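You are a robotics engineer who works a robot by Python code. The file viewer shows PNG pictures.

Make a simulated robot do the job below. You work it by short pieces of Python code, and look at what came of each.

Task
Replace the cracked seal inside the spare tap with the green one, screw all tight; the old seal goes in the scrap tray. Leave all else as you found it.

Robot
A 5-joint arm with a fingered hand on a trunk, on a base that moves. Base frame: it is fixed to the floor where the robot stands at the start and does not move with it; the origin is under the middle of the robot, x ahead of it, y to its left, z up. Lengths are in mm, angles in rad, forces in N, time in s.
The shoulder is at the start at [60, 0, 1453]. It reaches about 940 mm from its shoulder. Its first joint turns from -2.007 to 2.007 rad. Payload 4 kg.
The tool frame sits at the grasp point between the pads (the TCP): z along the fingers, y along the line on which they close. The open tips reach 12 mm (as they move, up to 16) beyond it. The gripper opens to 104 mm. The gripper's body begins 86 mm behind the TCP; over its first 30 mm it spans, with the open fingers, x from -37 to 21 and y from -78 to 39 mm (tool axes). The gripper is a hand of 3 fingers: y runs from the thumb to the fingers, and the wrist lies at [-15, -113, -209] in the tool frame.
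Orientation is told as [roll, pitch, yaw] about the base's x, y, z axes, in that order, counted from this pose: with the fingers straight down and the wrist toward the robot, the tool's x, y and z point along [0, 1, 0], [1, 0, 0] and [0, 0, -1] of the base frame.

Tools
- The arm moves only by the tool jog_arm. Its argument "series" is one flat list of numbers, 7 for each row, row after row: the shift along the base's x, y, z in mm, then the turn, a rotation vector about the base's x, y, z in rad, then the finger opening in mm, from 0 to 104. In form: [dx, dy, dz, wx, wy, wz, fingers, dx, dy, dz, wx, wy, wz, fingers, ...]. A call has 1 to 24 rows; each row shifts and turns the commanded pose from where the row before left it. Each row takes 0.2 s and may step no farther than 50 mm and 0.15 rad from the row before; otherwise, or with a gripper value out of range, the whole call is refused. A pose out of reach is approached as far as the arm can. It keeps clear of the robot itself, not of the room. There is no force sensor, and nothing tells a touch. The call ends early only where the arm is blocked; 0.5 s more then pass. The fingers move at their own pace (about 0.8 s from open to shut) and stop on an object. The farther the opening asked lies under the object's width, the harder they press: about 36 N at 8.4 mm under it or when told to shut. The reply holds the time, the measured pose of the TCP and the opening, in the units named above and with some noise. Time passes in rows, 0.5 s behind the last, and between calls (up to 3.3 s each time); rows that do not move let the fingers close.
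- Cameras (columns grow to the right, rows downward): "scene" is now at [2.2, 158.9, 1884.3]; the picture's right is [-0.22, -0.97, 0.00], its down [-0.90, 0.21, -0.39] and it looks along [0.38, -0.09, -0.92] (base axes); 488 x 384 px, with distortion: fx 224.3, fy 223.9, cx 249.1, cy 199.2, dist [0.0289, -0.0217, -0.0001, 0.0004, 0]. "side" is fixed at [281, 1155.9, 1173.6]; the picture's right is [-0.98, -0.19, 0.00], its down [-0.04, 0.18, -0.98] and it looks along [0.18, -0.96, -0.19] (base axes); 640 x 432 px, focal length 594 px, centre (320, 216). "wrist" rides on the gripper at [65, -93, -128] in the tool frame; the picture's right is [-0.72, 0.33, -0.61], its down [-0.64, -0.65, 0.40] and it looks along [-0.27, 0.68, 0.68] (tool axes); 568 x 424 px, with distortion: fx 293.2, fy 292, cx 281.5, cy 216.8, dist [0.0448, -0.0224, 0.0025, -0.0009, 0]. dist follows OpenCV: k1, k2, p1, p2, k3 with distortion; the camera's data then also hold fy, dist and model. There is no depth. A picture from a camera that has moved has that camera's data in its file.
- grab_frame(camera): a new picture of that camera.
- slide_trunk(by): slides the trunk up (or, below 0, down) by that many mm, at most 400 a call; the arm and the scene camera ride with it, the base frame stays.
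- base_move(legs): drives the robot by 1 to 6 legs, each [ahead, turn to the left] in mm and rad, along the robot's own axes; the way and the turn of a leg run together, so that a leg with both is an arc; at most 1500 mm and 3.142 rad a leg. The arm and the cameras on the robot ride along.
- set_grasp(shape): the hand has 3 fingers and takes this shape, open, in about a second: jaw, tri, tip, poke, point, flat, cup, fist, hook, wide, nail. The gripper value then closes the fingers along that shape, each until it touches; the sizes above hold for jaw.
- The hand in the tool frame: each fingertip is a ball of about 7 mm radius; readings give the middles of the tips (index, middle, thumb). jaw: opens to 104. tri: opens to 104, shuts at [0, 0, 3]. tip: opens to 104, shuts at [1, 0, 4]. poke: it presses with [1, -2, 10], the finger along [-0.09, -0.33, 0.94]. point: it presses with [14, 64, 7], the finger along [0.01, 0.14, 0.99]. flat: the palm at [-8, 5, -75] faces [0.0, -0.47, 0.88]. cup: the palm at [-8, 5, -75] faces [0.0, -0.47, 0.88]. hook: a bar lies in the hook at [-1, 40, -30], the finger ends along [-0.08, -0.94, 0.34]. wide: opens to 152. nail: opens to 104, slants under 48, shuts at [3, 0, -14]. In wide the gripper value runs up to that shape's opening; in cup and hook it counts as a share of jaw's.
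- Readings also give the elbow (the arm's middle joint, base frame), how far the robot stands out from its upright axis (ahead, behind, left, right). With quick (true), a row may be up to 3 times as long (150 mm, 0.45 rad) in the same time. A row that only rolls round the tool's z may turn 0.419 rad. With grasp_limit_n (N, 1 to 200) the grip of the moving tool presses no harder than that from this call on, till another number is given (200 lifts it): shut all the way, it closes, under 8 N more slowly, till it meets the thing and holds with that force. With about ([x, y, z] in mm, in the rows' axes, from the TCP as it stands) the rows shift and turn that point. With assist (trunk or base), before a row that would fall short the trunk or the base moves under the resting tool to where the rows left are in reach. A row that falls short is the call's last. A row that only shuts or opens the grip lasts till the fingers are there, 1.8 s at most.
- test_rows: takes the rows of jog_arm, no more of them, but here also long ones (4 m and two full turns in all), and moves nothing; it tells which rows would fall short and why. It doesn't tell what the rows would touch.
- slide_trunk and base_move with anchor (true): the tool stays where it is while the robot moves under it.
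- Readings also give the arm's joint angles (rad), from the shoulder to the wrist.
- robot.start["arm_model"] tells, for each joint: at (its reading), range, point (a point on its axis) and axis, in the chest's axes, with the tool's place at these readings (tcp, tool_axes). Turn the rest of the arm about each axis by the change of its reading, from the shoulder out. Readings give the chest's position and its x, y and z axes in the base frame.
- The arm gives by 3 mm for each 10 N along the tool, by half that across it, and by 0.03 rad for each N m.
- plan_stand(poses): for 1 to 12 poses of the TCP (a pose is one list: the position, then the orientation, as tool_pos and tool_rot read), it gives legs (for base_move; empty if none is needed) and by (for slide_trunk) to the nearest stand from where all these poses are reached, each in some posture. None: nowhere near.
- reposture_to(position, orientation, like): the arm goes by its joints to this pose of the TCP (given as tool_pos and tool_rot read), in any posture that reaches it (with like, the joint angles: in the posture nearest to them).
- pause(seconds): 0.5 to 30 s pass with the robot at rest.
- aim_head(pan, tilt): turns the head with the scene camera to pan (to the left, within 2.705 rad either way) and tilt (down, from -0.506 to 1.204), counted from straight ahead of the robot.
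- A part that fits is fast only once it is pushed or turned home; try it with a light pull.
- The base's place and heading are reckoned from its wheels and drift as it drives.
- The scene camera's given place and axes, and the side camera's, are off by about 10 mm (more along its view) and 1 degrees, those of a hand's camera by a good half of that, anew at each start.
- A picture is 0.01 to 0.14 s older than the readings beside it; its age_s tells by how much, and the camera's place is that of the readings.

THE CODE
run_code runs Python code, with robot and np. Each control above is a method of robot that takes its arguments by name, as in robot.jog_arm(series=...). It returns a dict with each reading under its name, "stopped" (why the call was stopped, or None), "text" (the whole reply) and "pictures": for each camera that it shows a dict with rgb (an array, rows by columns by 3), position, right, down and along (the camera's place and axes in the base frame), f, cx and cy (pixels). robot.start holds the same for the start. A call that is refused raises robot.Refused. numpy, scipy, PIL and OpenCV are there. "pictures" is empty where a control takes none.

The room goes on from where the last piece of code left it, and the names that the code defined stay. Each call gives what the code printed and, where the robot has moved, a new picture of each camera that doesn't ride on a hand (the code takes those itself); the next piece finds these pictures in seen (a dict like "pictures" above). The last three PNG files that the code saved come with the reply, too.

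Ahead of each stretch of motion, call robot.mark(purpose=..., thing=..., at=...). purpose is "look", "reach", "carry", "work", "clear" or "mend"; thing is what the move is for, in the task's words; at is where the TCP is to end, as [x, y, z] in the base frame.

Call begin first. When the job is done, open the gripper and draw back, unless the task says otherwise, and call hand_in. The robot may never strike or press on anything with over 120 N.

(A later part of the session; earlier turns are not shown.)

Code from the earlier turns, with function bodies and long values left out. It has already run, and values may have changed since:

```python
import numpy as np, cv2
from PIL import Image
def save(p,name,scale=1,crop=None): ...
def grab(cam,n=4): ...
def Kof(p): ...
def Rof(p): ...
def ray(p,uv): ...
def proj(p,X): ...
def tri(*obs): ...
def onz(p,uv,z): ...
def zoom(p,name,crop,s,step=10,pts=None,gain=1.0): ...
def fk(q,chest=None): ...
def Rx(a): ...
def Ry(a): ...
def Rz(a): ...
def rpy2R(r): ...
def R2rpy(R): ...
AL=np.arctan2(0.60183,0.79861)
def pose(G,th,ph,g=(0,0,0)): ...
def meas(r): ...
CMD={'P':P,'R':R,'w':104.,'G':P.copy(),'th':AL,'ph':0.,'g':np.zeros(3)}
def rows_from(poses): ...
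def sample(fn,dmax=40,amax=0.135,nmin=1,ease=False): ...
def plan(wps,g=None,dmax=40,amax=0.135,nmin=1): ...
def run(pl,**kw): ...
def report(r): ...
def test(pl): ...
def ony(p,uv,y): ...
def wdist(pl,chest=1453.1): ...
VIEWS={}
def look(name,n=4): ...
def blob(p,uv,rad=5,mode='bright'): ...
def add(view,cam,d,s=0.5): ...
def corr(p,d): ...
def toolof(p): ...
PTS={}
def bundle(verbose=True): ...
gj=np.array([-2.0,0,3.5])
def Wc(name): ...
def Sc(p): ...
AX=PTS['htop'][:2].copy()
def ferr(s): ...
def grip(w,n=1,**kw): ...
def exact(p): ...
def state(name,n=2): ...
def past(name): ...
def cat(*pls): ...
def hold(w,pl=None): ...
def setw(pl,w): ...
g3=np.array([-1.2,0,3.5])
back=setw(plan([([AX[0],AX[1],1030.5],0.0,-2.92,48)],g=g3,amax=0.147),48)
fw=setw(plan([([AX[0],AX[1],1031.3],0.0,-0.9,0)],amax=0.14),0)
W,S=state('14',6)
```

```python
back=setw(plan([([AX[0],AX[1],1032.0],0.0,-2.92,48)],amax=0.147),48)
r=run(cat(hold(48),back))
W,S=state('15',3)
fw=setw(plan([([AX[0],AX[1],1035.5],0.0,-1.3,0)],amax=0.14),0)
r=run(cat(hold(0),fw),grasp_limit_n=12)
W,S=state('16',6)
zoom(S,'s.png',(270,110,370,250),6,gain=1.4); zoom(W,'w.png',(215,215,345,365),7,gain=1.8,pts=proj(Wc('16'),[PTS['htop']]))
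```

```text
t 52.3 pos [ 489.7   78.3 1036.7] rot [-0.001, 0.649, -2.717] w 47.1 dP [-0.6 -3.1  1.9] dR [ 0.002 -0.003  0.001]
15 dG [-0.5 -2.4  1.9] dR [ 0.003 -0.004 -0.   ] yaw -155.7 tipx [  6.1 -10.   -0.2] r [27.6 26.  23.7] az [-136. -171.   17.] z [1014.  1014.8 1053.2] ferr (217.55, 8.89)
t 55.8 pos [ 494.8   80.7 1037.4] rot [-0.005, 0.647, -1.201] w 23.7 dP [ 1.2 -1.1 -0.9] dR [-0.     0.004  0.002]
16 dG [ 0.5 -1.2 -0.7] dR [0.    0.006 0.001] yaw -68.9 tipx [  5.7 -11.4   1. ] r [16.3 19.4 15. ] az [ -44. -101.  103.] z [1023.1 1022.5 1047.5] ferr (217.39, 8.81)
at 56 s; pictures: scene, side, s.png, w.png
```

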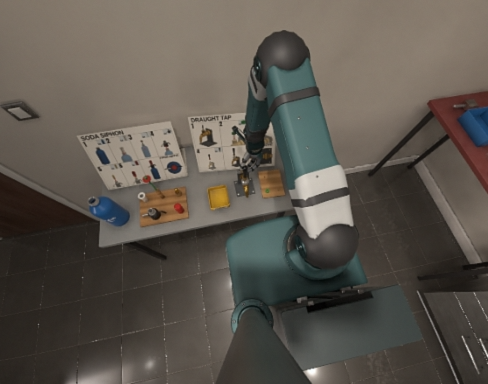

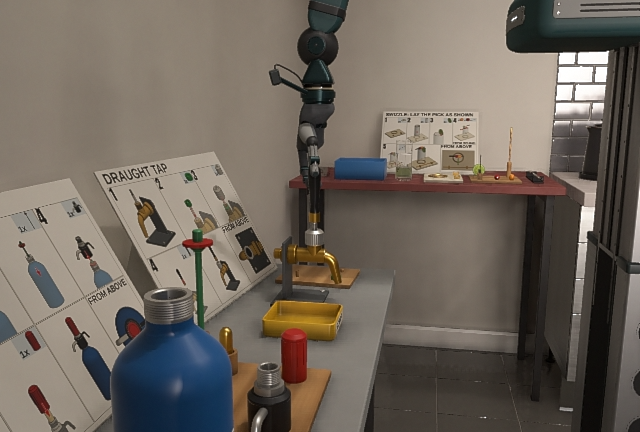

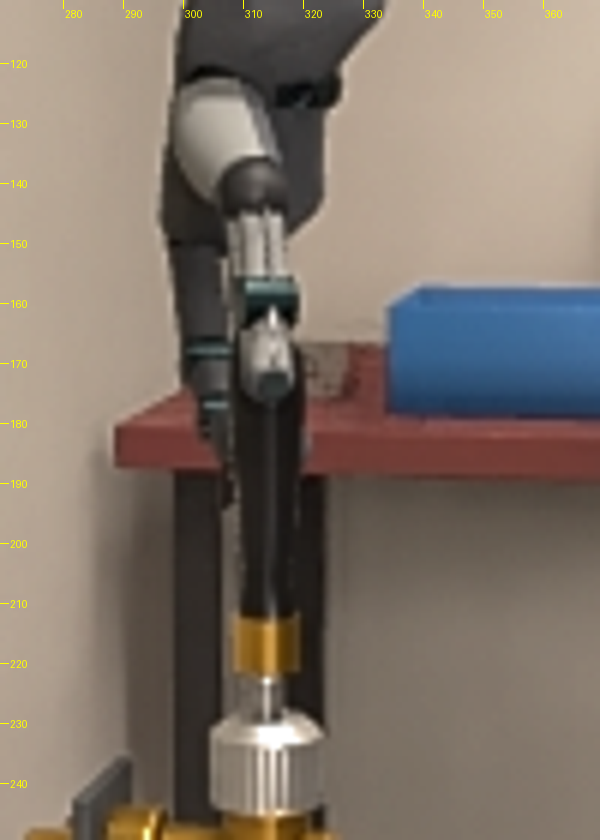

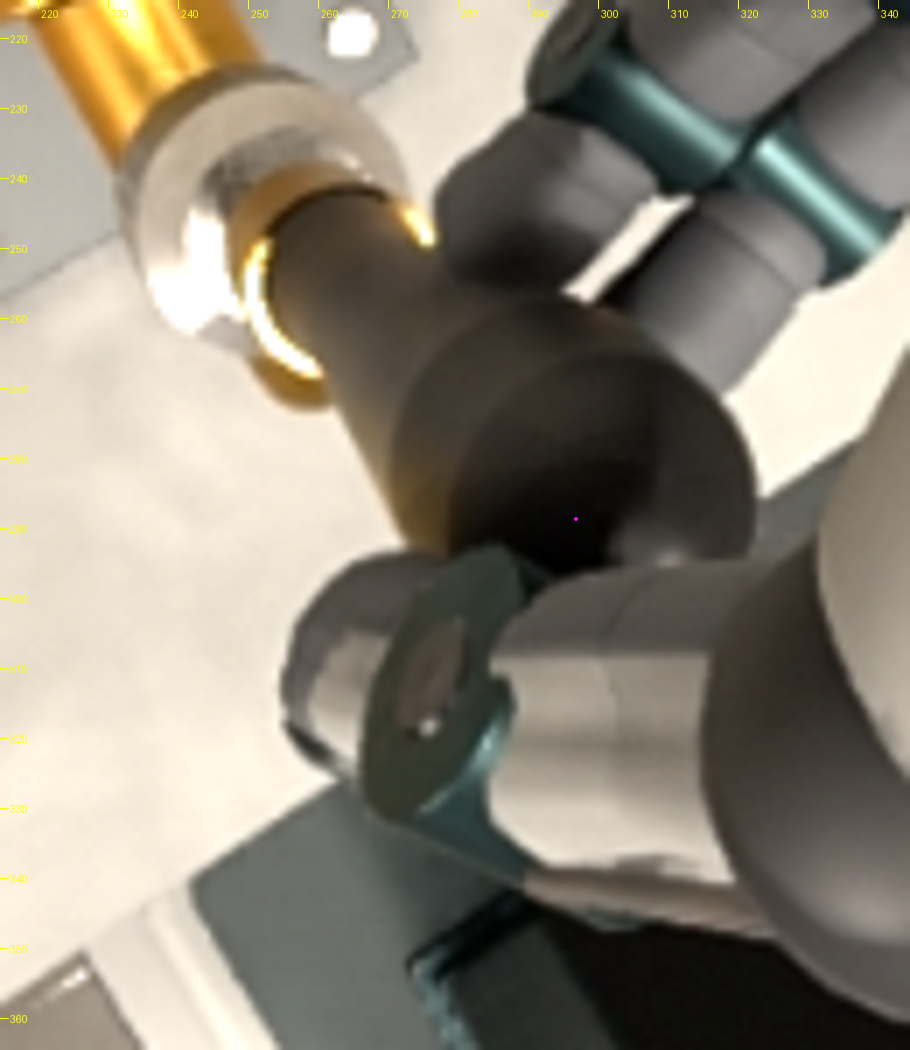

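```python
r=run(plan([([AX[0],AX[1],1037.0],0.0,0.4,0)],amax=0.14))
W,S=state('17',6)
zoom(S,'s.png',(270,110,370,250),6,gain=1.4); zoom(W,'w.png',(215,215,345,365),7,gain=1.8,pts=proj(Wc('17'),[PTS['htop']]))
```

```text
t 58.8 pos [ 492.3   84.1 1039.1] rot [-0.007, 0.636, 0.595] w 24.5 dP [-0.5 -1.4 -0.7] dR [ 0.001 -0.011  0.004]
17 dG [-0.6  0.6 -1.5] dR [ 0.001 -0.011  0.006] yaw 34.2 tipx [  6.1 -11.4  -0.6] r [15.8 17.8 16.7] az [  65.    3. -151.] z [1025.  1023.3 1048.2] ferr (217.17, 8.93)
at 59 s; pictures: scene, side, s.png, w.png
```

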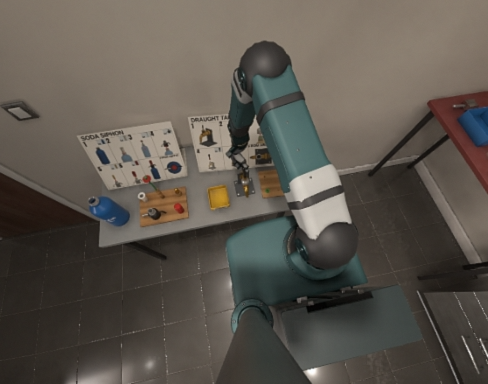

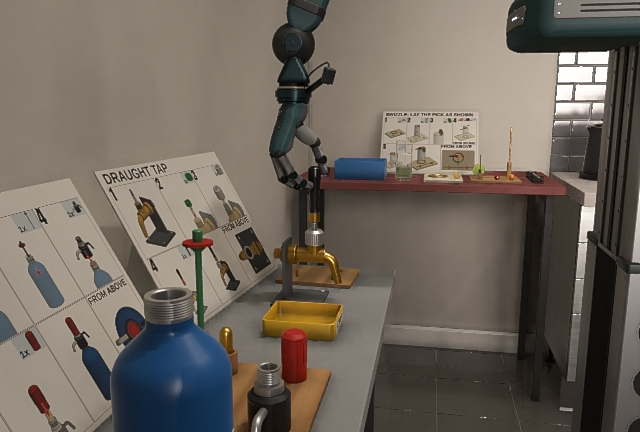

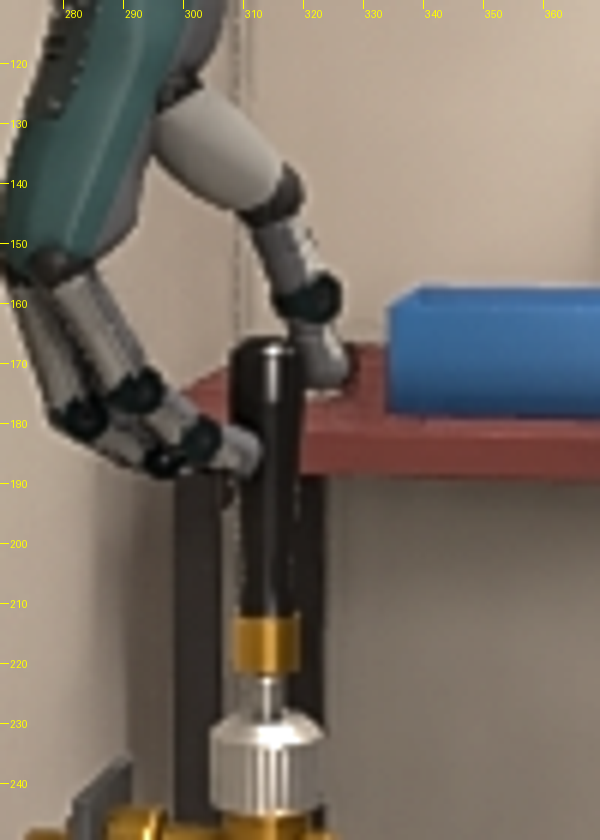

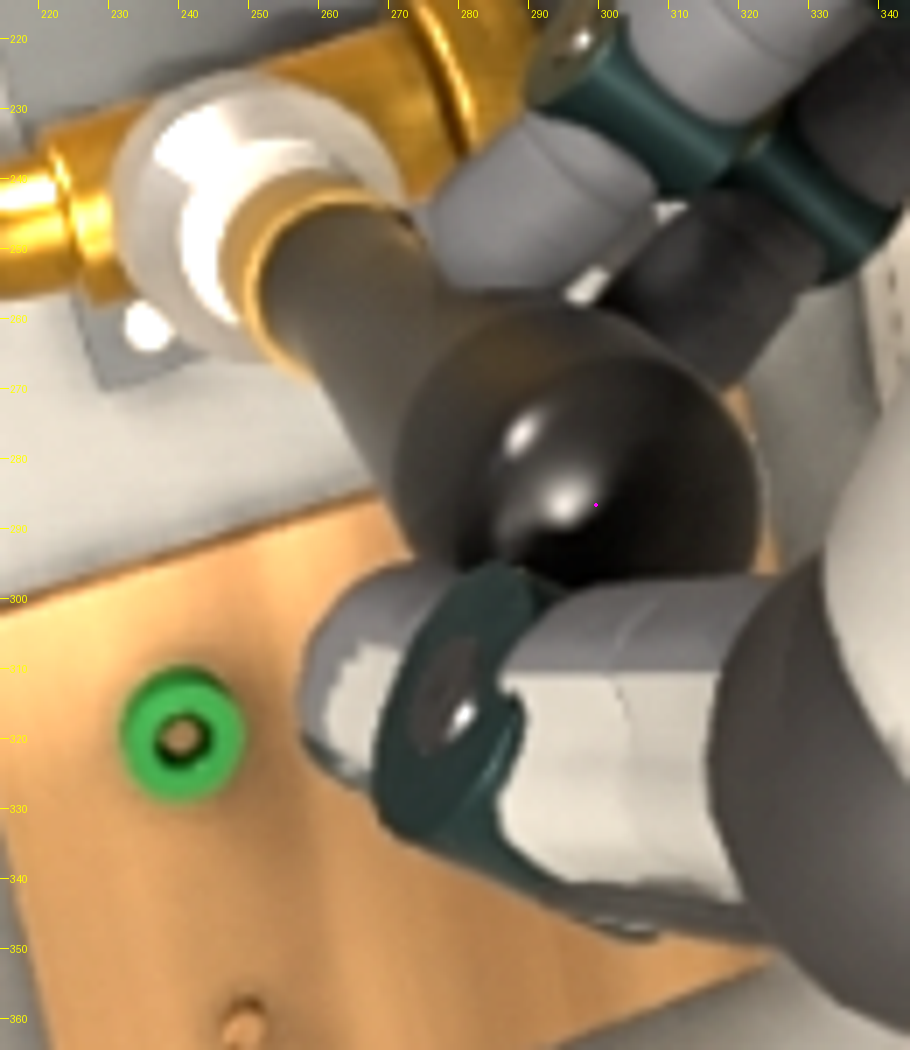

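```python
r=run(plan([([AX[0],AX[1],1038.0],0.0,2.92,0)],amax=0.14))
W,S=state('18',6)
zoom(S,'s.png',(270,110,370,250),6,gain=1.4); zoom(W,'w.png',(215,215,345,365),7,gain=1.8,pts=proj(Wc('18'),[PTS['htop']]))
```

```text
t 62.9 pos [ 489.    80.7 1039.4] rot [0.002, 0.637, -3.121] w 23.9 dP [-0.6 -1.4 -1.4] dR [-0.002  0.009  0.001]
18 dG [ 0.3 -1.6 -0.8] dR [0.    0.005 0.001] yaw -178.9 tipx [  6.1 -10.9   0.5] r [16.1 17.1 18.1] az [-145.  153.   -9.] z [1026.7 1025.1 1050.1] ferr (217.0, 8.83)
at 63 s; pictures: scene, side, s.png, w.png
```

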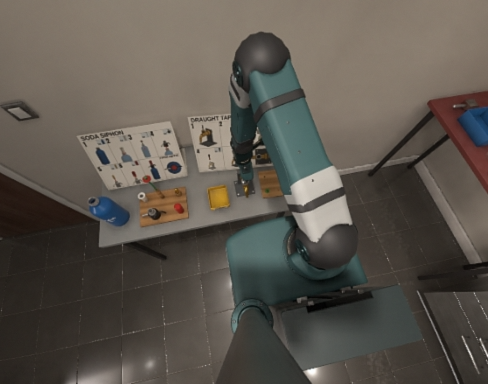

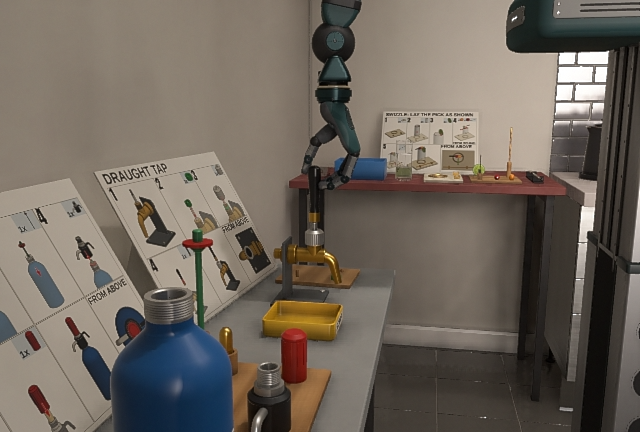

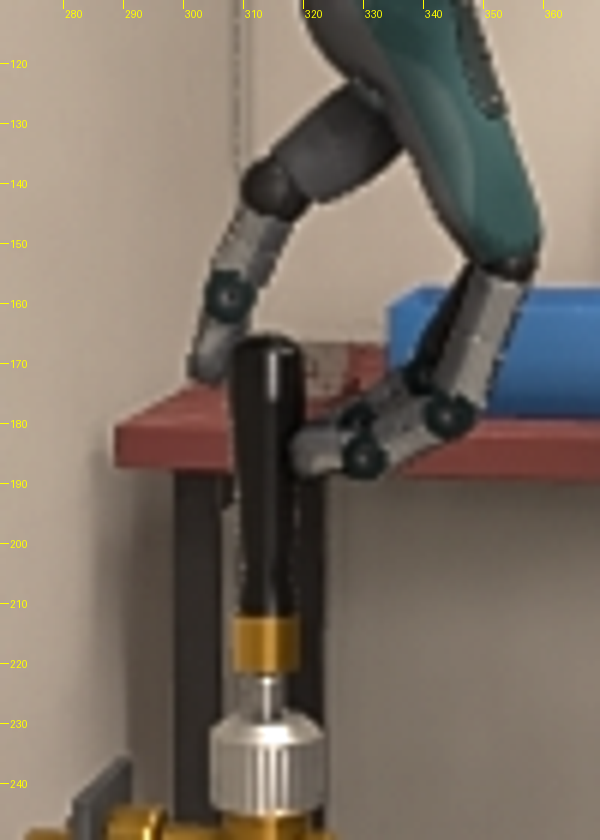

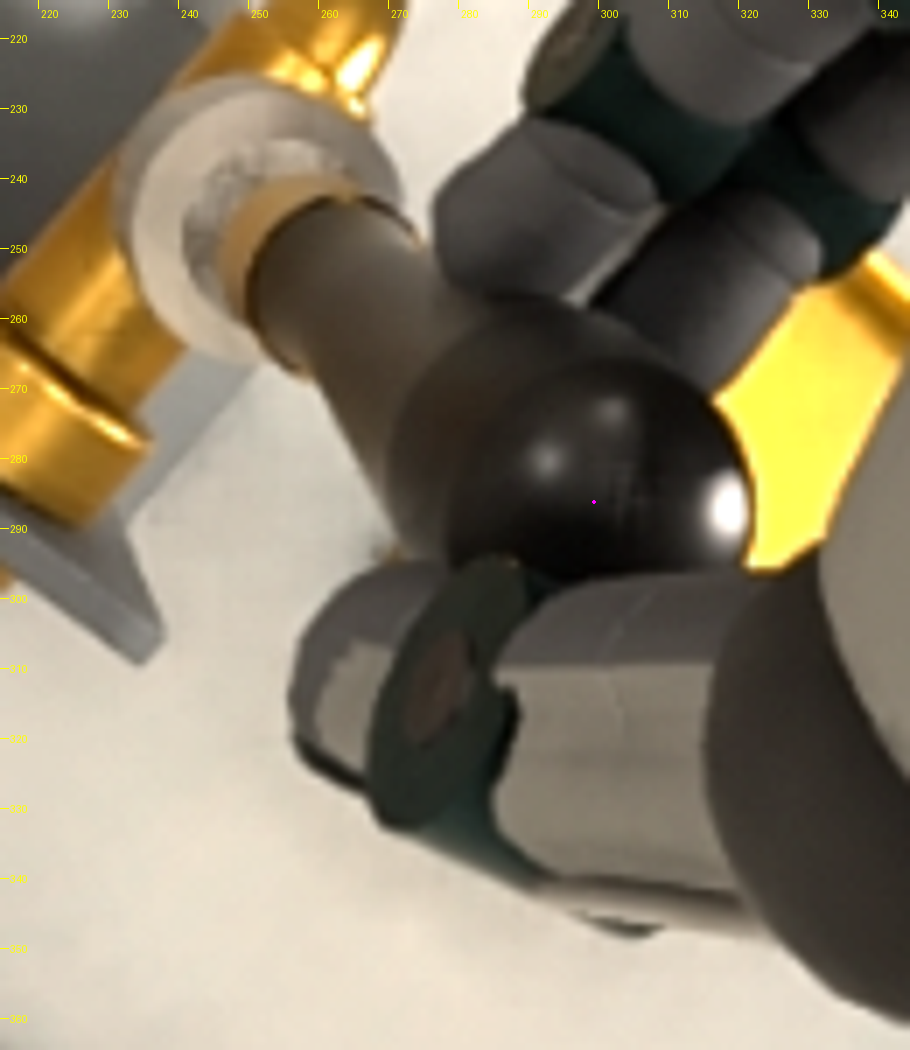

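```python
back=setw(plan([([AX[0],AX[1],1033.5],0.0,-2.92,46)],amax=0.147),46)
r=run(cat(hold(46),back))
W,S=state('19',3)
fw=setw(plan([([AX[0],AX[1],1037.5],0.0,-0.5,0)],amax=0.14),0)
r=run(cat(hold(0),fw),grasp_limit_n=12)
W,S=state('20',6)
zoom(S,'s.png',(270,110,370,250),6,gain=1.4); zoom(W,'w.png',(215,215,345,365),7,gain=1.8,pts=proj(Wc('20'),[PTS['htop']]))
```

```text
t 72.6 pos [ 489.6   81.3 1038.1] rot [0.002, 0.649, -2.717] w 45.9 dP [-0.7 -0.1  1.8] dR [-0.    -0.004 -0.001]
19 dG [-0.8  0.6  1.7] dR [ 0.003 -0.005 -0.002] yaw -155.8 tipx [  5.9 -11.6  -0.2] r [25.5 26.6 23.5] az [-142.  179.   24.] z [1016.9 1016.5 1055.2] ferr (217.01, 8.95)
t 77.2 pos [ 495.1   82.3 1040.9] rot [0.004, 0.638, -0.371] w 22.4 dP [ 1.  -1.4  0.6] dR [ 0.    -0.008  0.004]
20 dG [ 0.4 -0.9  0.6] dR [ 0.001 -0.008  0.003] yaw -21.3 tipx [  6.8 -11.6   0.2] r [15.7 18.2 16.5] az [  6. -59. 156.] z [1025.5 1027.3 1051.6] ferr (216.8, 9.12)
at 77 s; pictures: scene, side, s.png, w.png
```

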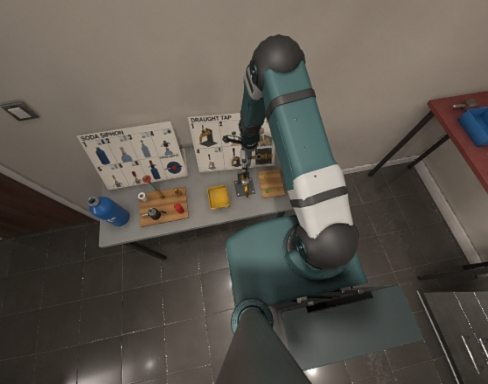

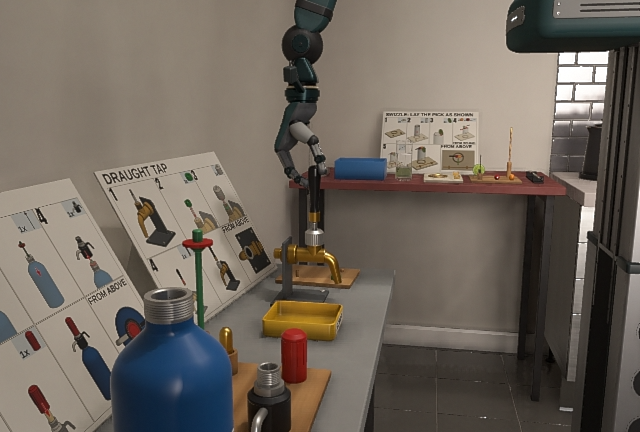

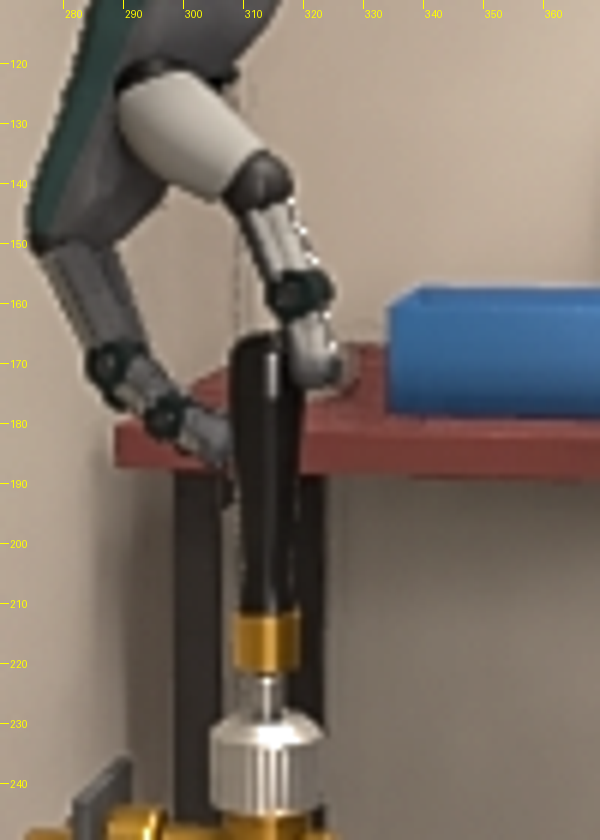

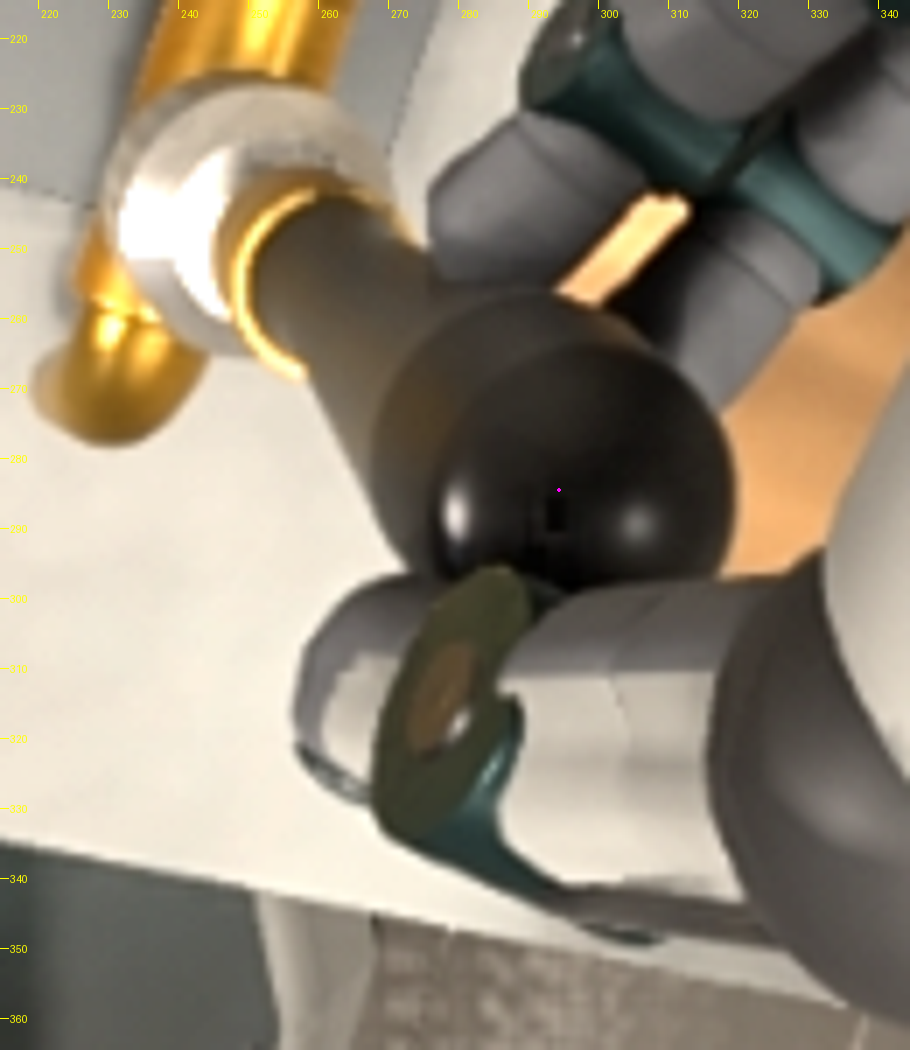

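```python
r=run(plan([([AX[0],AX[1],1039.5],0.0,1.2,0),([AX[0],AX[1],1040.5],0.0,2.92,0)],amax=0.146))
W,S=state('21',6)
zoom(S,'s.png',(270,110,370,250),6,gain=1.4); zoom(W,'w.png',(215,215,345,365),7,gain=1.8,pts=proj(Wc('21'),[PTS['htop']]))
```

```text
t 82.9 pos [ 489.8   82.9 1042.9] rot [0.002, 0.638, -3.115] w 23.1 dP [ 0.2  0.8 -0.4] dR [-0.002  0.008  0.007]
21 dG [-0.2  0.6  0.1] dR [0.    0.006 0.005] yaw -178.7 tipx [  5.4 -10.8   0.3] r [15.  18.1 17.8] az [-155.  147.   -2.] z [1028.3 1029.  1054. ] ferr (216.37, 8.92)
at 83 s; pictures: scene, side, s.png, w.png
```

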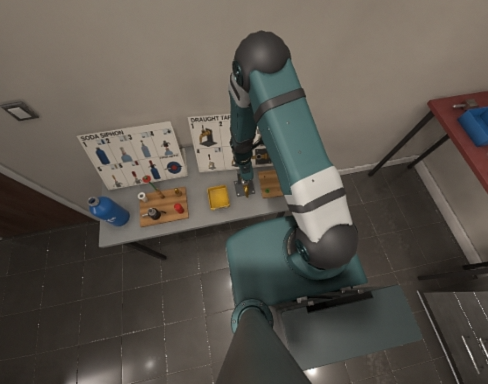

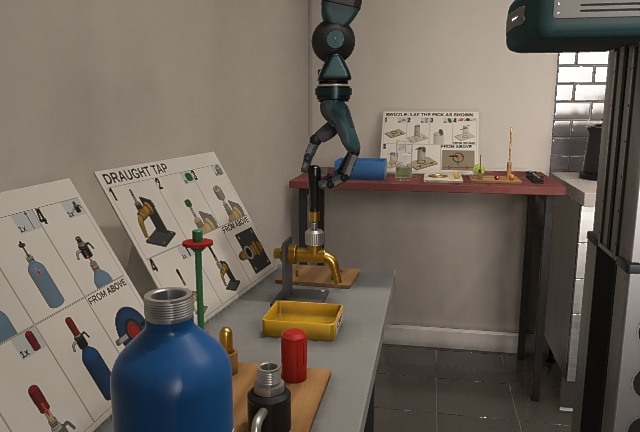

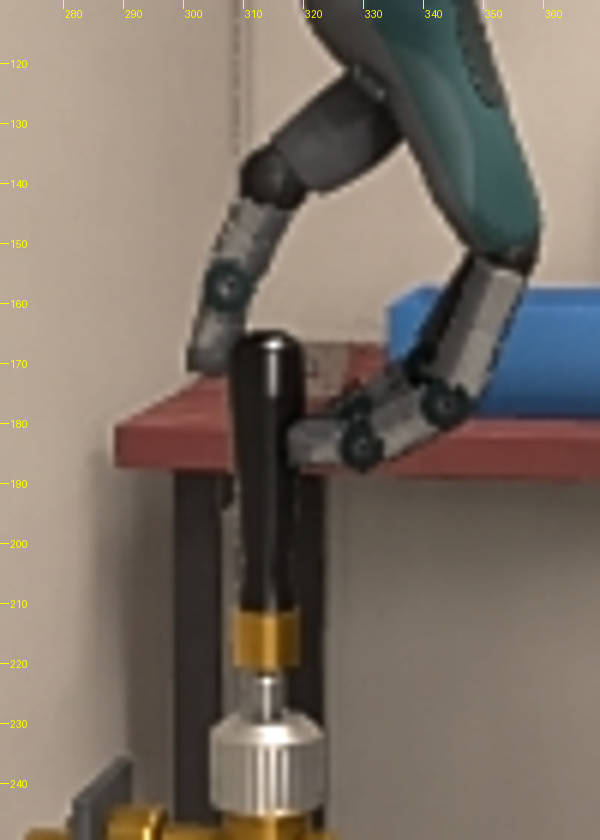

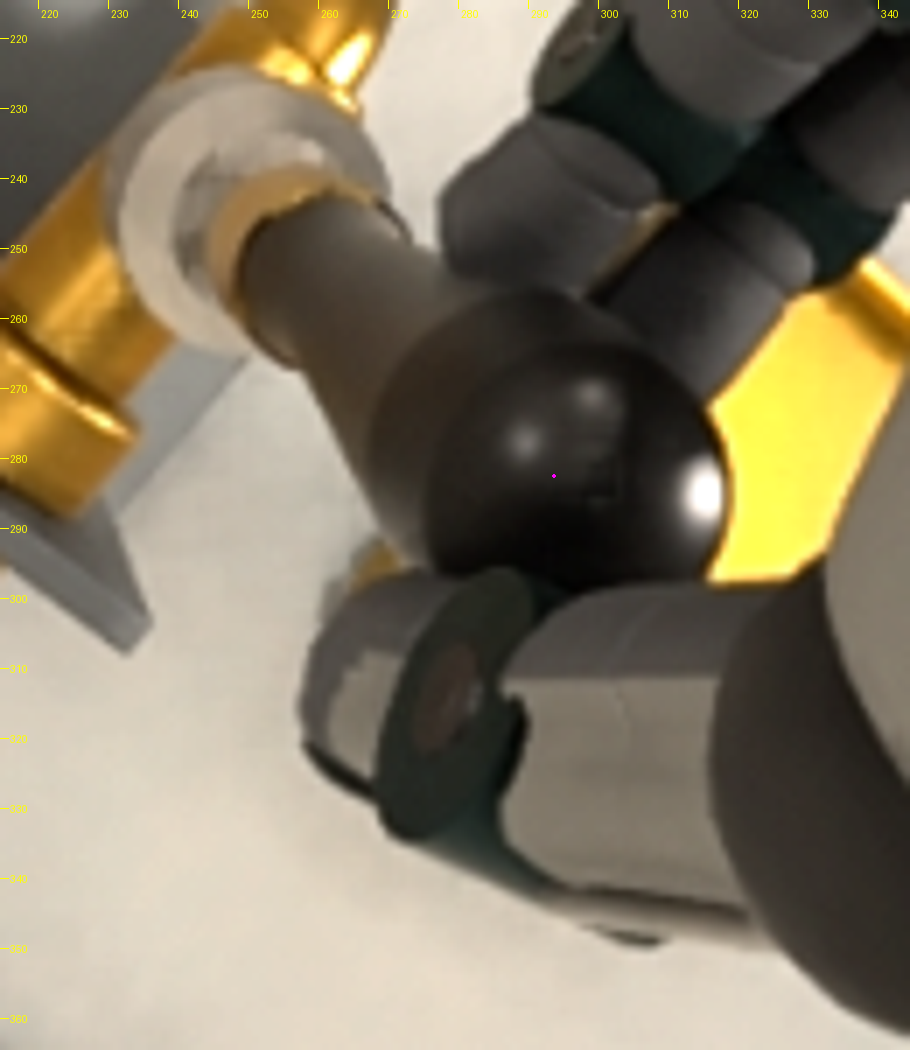

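```python
import time
tiles=[]
for k in ['12','16','20','17']:
    tiles.append(VIEWS[k]['w']['rgb'])
Image.fromarray(np.vstack([np.hstack(tiles[:2]),np.hstack(tiles[2:])])).save('w.png')
zoom(VIEWS['1']['w'],'w2.png',(60,0,140,90),11,gain=1.2)
```

```text
at 83 s; pictures: w.png, w2.png
```

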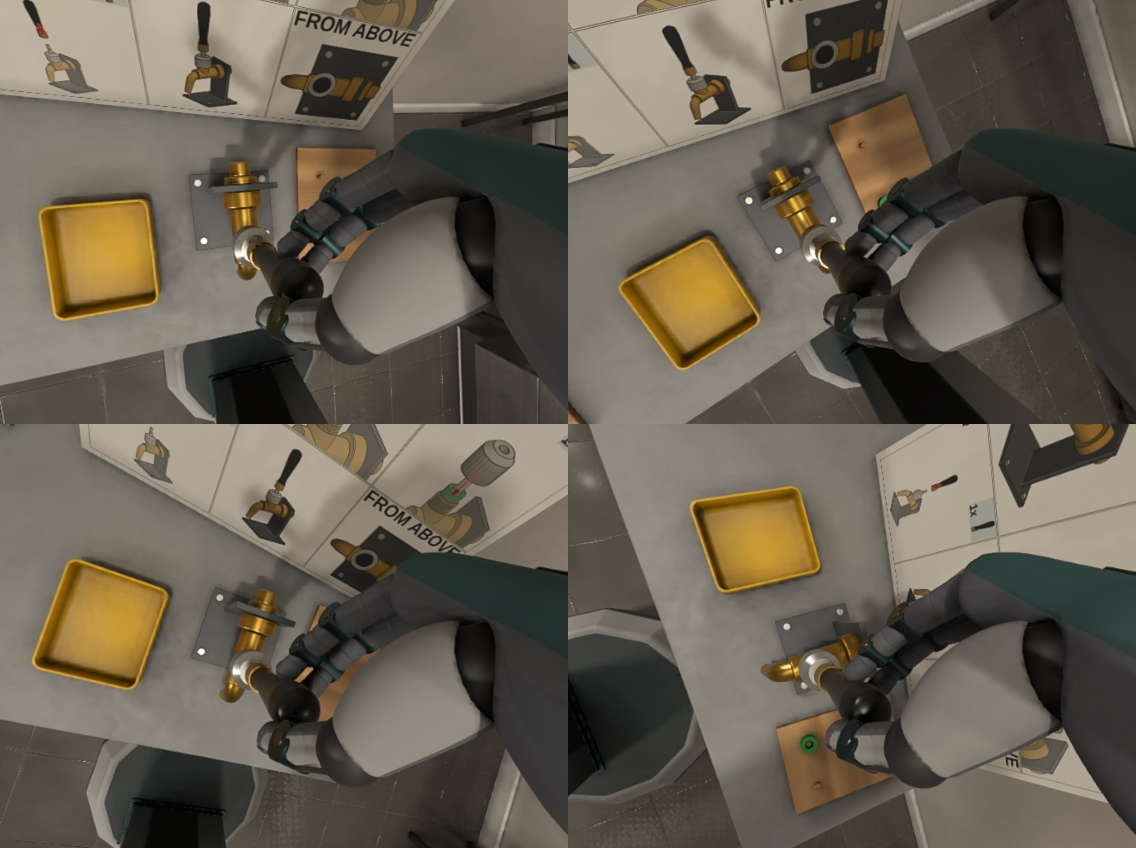

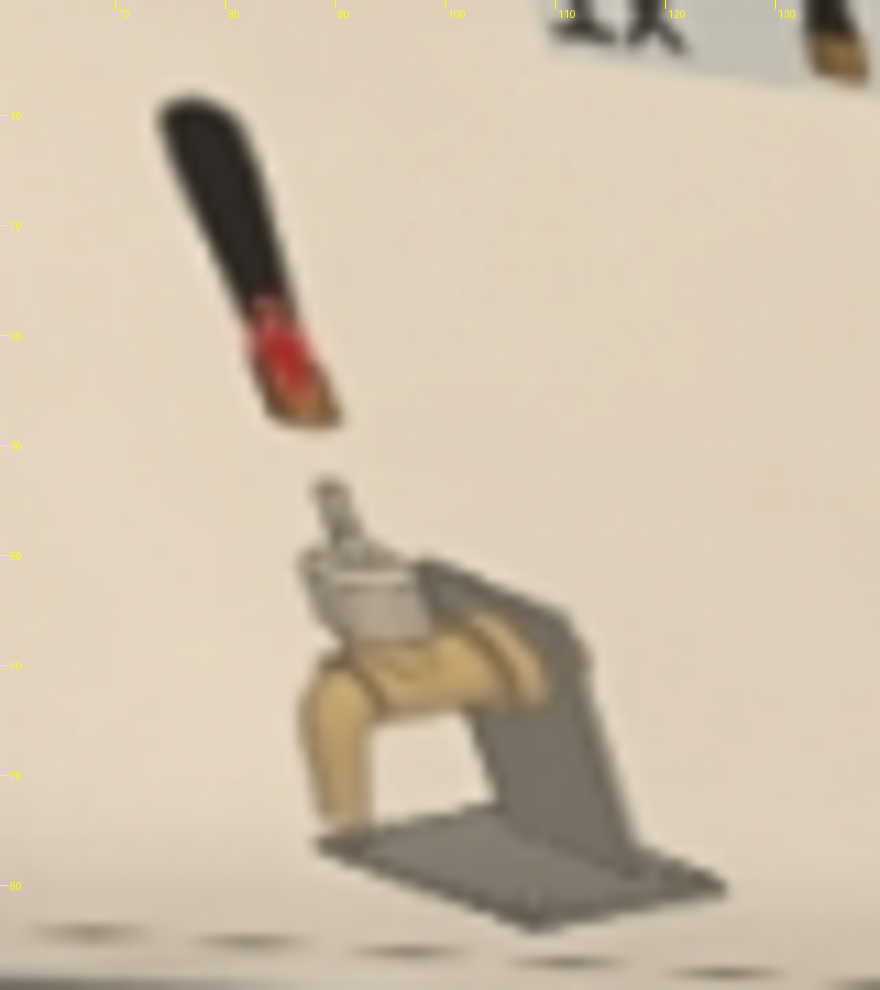

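```python
back=setw(plan([([AX[0],AX[1],1034.5],0.0,-2.92,46)],amax=0.147),46)
r=run(cat(hold(46),back))
W,S=state('22',3)
fw=setw(plan([([AX[0],AX[1],1038.5],0.0,-0.5,0)],amax=0.14),0)
r=run(cat(hold(0),fw),grasp_limit_n=10)
W,S=state('23',6)
zoom(S,'s.png',(270,110,370,250),6,gain=1.4); zoom(W,'w.png',(215,215,345,365),7,gain=1.8,pts=proj(Wc('23'),[PTS['htop']]))
```

```text
t 92.6 pos [ 490.9   79.4 1039. ] rot [0.002, 0.651, -2.715] w 46.8 dP [ 0.6 -2.   1.7] dR [ 0.001 -0.005  0.001]
22 dG [ 1.4 -1.2  2.2] dR [ 0.004 -0.005 -0.   ] yaw -155.8 tipx [  5.8 -11.5  -1. ] r [24.3 24.7 24.7] az [-135. -176.   20.] z [1018.  1018.5 1056.1] ferr (216.36, 9.17)
t 97.2 pos [ 493.8   82.8 1041.2] rot [0.001, 0.639, -0.38] w 25.7 dP [-0.3 -0.9 -0.1] dR [-0.002 -0.007 -0.003]
23 dG [ 0.1 -2.7 -1.7] dR [-0.001 -0.003 -0.005] yaw -21.9 tipx [  6.2 -11.4   0.8] r [15.5 20.1 16. ] az [ -3. -61. 160.] z [1025.9 1024.9 1050.8] ferr (216.1, 9.04)
at 97 s; pictures: scene, side, s.png, w.png
```

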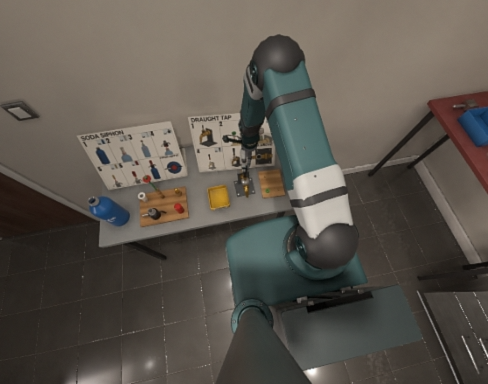

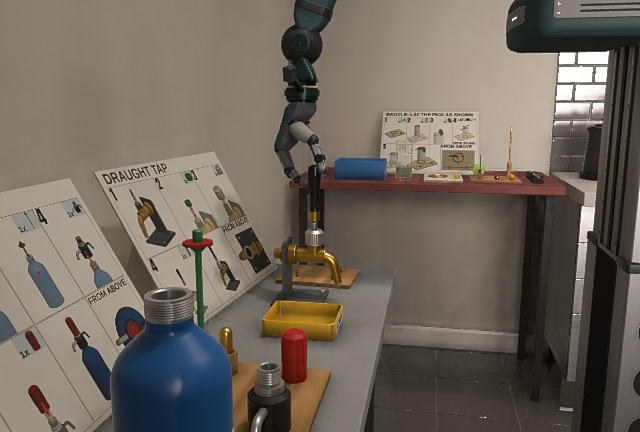

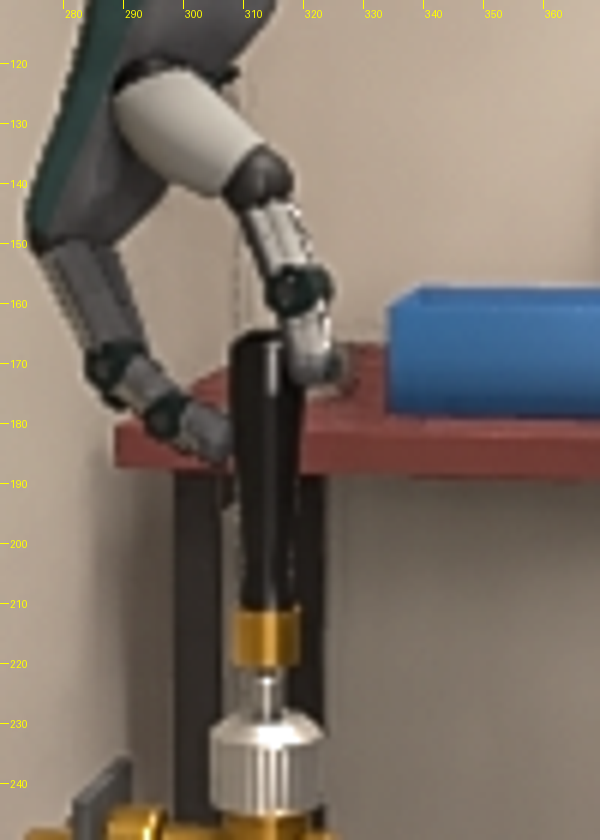

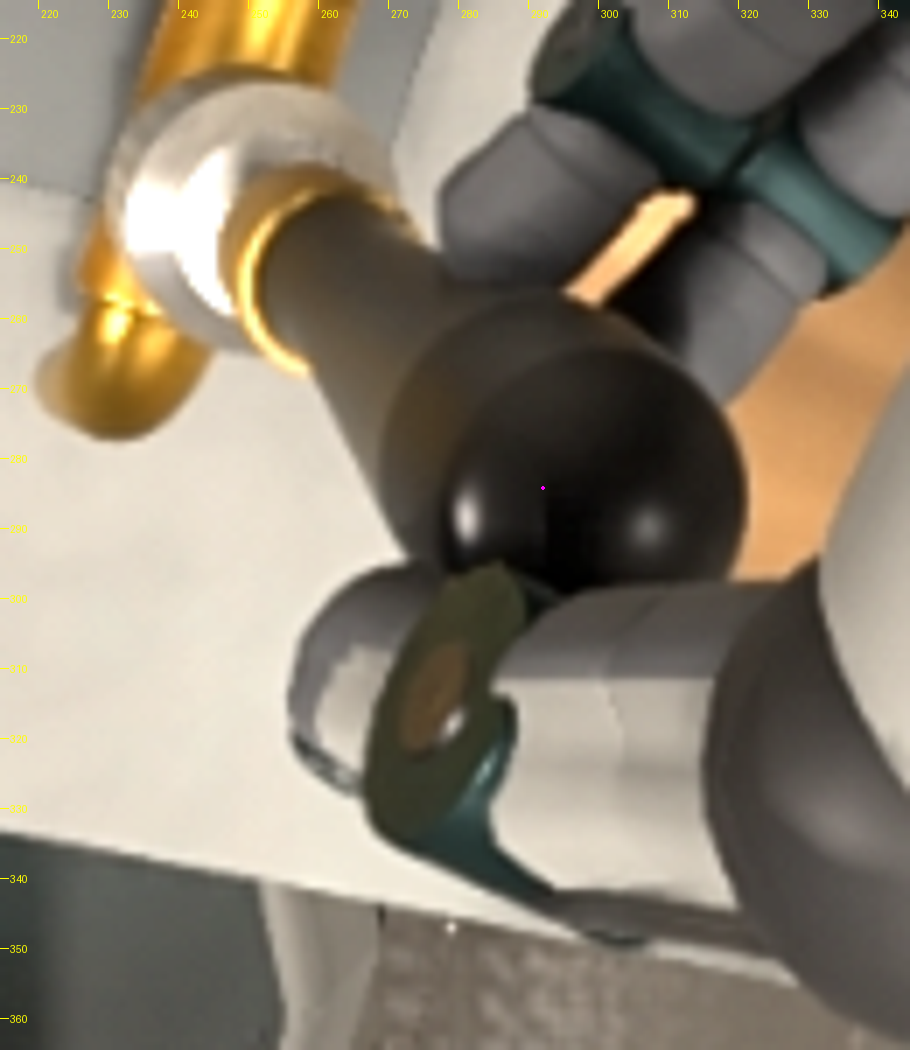

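```python
r=run(plan([([AX[0],AX[1],1043.0],0.0,-0.4,0)],nmin=2))
W,S=state('24',6)
zoom(S,'s.png',(270,110,370,250),6,gain=1.4)
```

```text
t 98.0 pos [ 493.6   82.4 1043.7] rot [0.004, 0.641, -0.272] w 25.6 dP [-0.5 -1.5 -2.1] dR [ 0.002 -0.005 -0.003]
24 dG [ 1.5 -0.2 -1.9] dR [ 0.002 -0.006 -0.003] yaw -15.6 tipx [  6.4 -10.9  -0.3] r [18.3 19.9 14.7] az [ 10. -44. 160.] z [1029.3 1028.9 1054.3] ferr (216.09, 9.08)
at 98 s; pictures: scene, side, s.png
```

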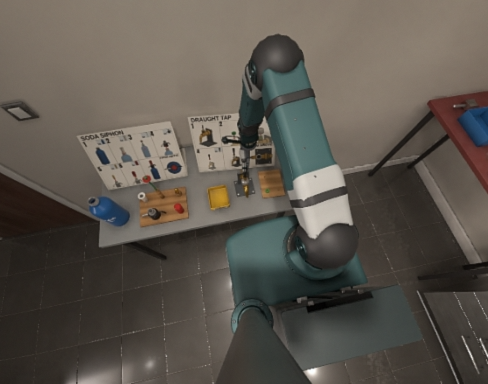

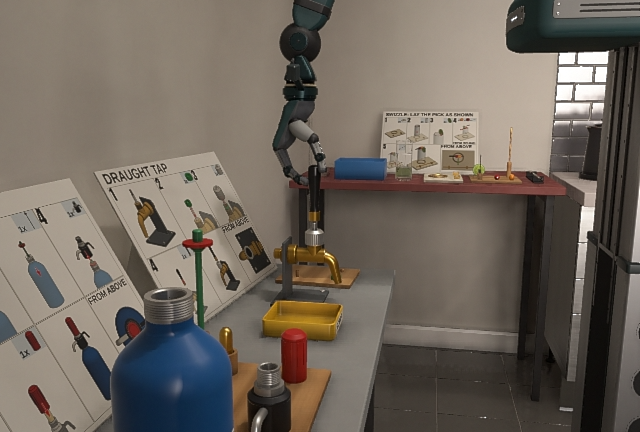

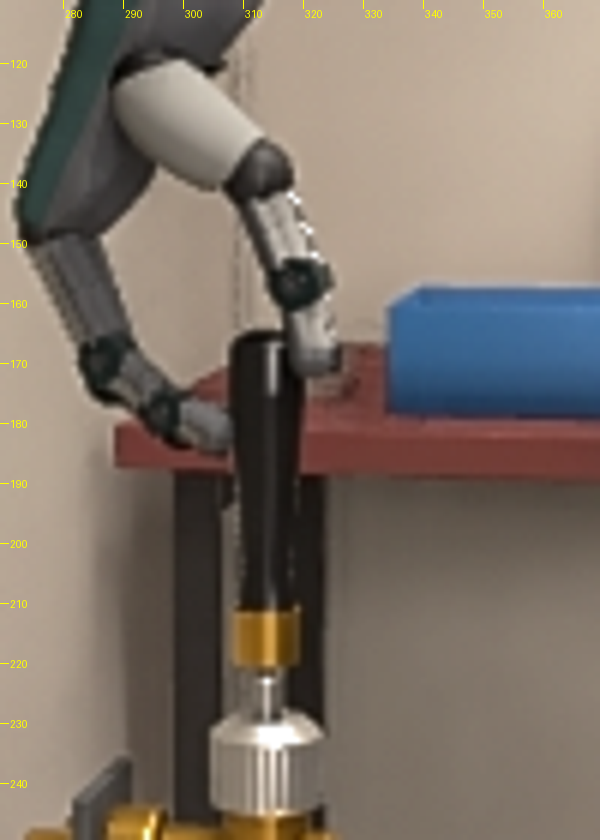

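```python
r=run(plan([([AX[0],AX[1],1041.0],0.0,1.3,0)],amax=0.146),grasp_limit_n=8)
W,S=state('25',6)
zoom(S,'s.png',(270,110,370,250),6,gain=1.4)
```

```text
t 101.0 pos [ 491.2   84.8 1044.3] rot [-0.009, 0.644, 1.558] w 24.5 dP [ 0.7 -0.6  0.5] dR [ 0.002 -0.007 -0.001]
25 dG [1.3 0.4 1.4] dR [ 0.001 -0.009 -0.001] yaw 89.1 tipx [  7.  -11.    0.9] r [15.  18.6 18.1] az [116.  52. -93.] z [1031.6 1032.6 1056.4] ferr (215.99, 8.99)
at 101 s; pictures: scene, side, s.png
```

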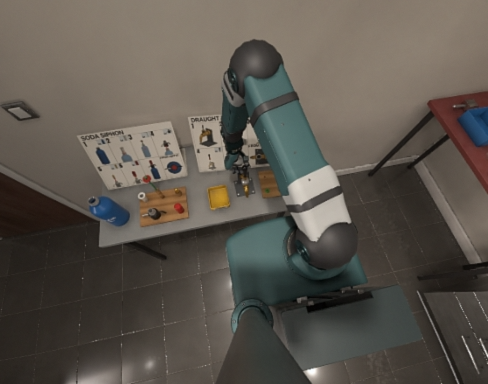

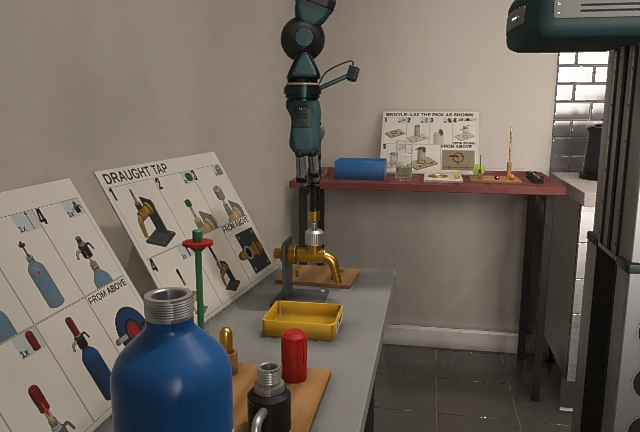

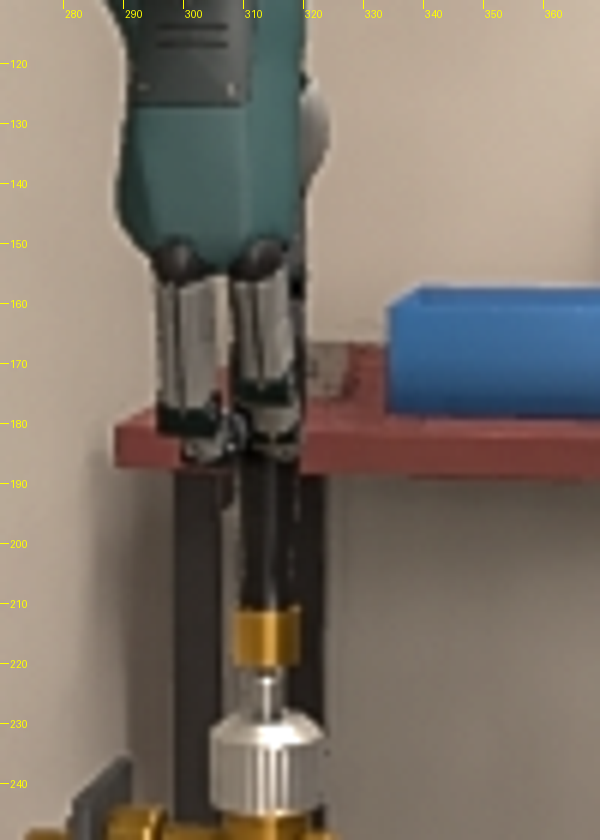

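```python
r=run(plan([([AX[0],AX[1],1042.0],0.0,2.92,0)],amax=0.146))
W,S=state('26',8)
zoom(S,'s.png',(270,110,370,250),6,gain=1.4); zoom(S,'s2.png',(298,200,330,250),20,gain=1.8)
```

```text
t 103.6 pos [ 489.1   80.5 1044.2] rot [0.003, 0.638, -3.12] w 26.4 dP [-0.5 -1.6 -0.6] dR [-0.003  0.008  0.001]
26 dG [-1.  -1.8  0. ] dR [-0.001  0.007 -0.   ] yaw -178.9 tipx [  5.8 -10.3   0.9] r [17.5 16.4 17.9] az [-149.  154.  -11.] z [1032.3 1031.7 1056. ] ferr (215.09, 8.95)
at 104 s; pictures: scene, side, s.png, s2.png
```

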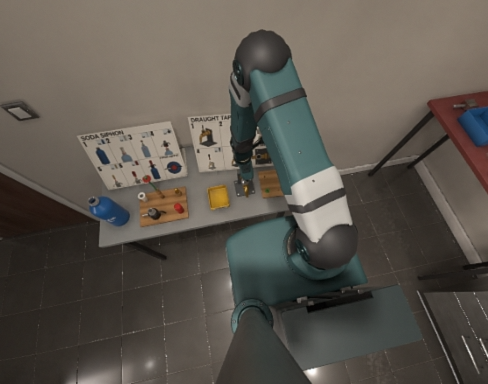

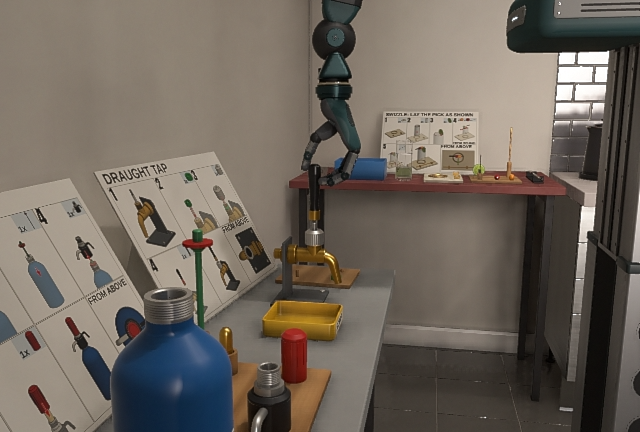

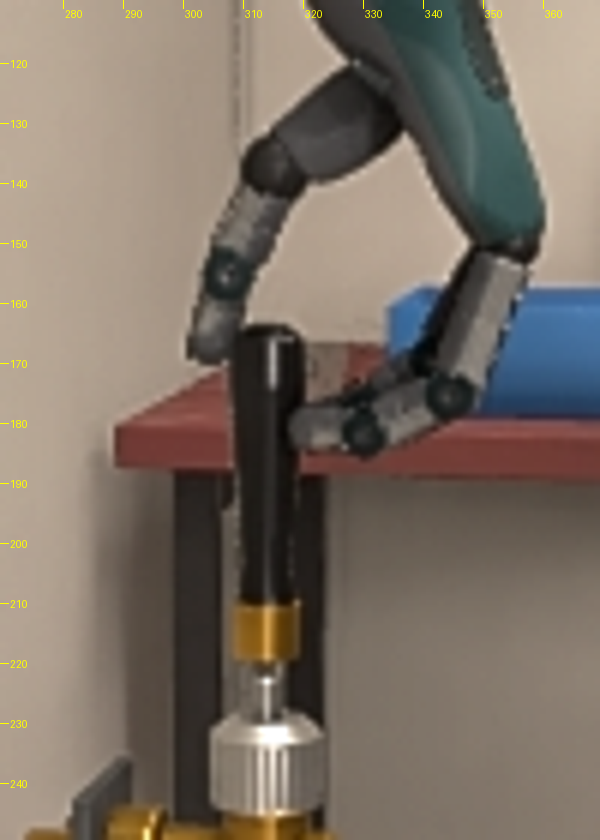

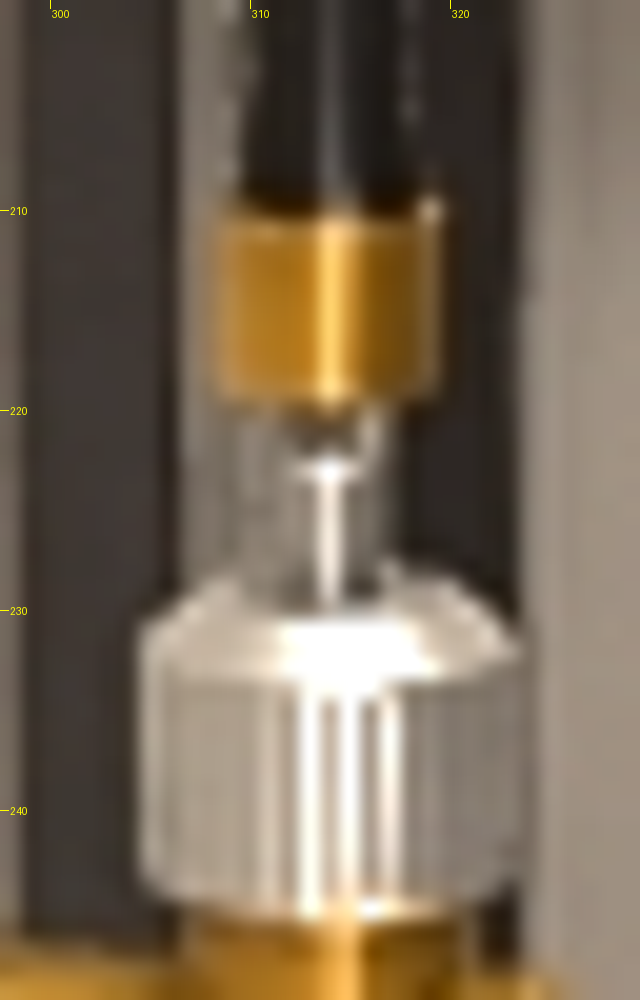

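```python
robot.mark(purpose='reach',thing='loose handle (straight grip to carry it)',at=[float(AX[0]),float(AX[1]),1046])
pl=setw(plan([([AX[0],AX[1],1042.0],0.05,1.5,48),([AX[0],AX[1],1042.0],0.4,0.4,48),([AX[0],AX[1],1042.0],AL,0.0,48)],g=gj,amax=0.14),48)
print(len(pl[0]),wdist(pl))
r=run(cat(hold(48),pl))
W,S=state('27',6)
zoom(S,'s.png',(270,110,370,250),6,gain=1.4); save(W,'w.png',2)
```

```text
23 [443, 446, 450, 453, 457, 460, 464, 467, 470, 473, 475, 474, 471, 466, 460, 452, 443, 434, 425, 415, 403, 392, 381]
t 109.7 pos [ 490.8   83.9 1048.1] rot [-0.002, -0.002, 0.159] w 47.5 dP [-0.6 -1.4  2.6] dR [-0.002 -0.002 -0.002]
27 dG [-0.4 -1.5  1. ] dR [-0.001 -0.002 -0.002] yaw 9.1 tipx [  6.6 -10.9   0. ] r [30.5 32.3 32.6] az [  23.   -9. -172.] z [1042.5 1042.5 1043.4] ferr (215.89, 9.2)
at 110 s; pictures: scene, side, s.png, w.png
```

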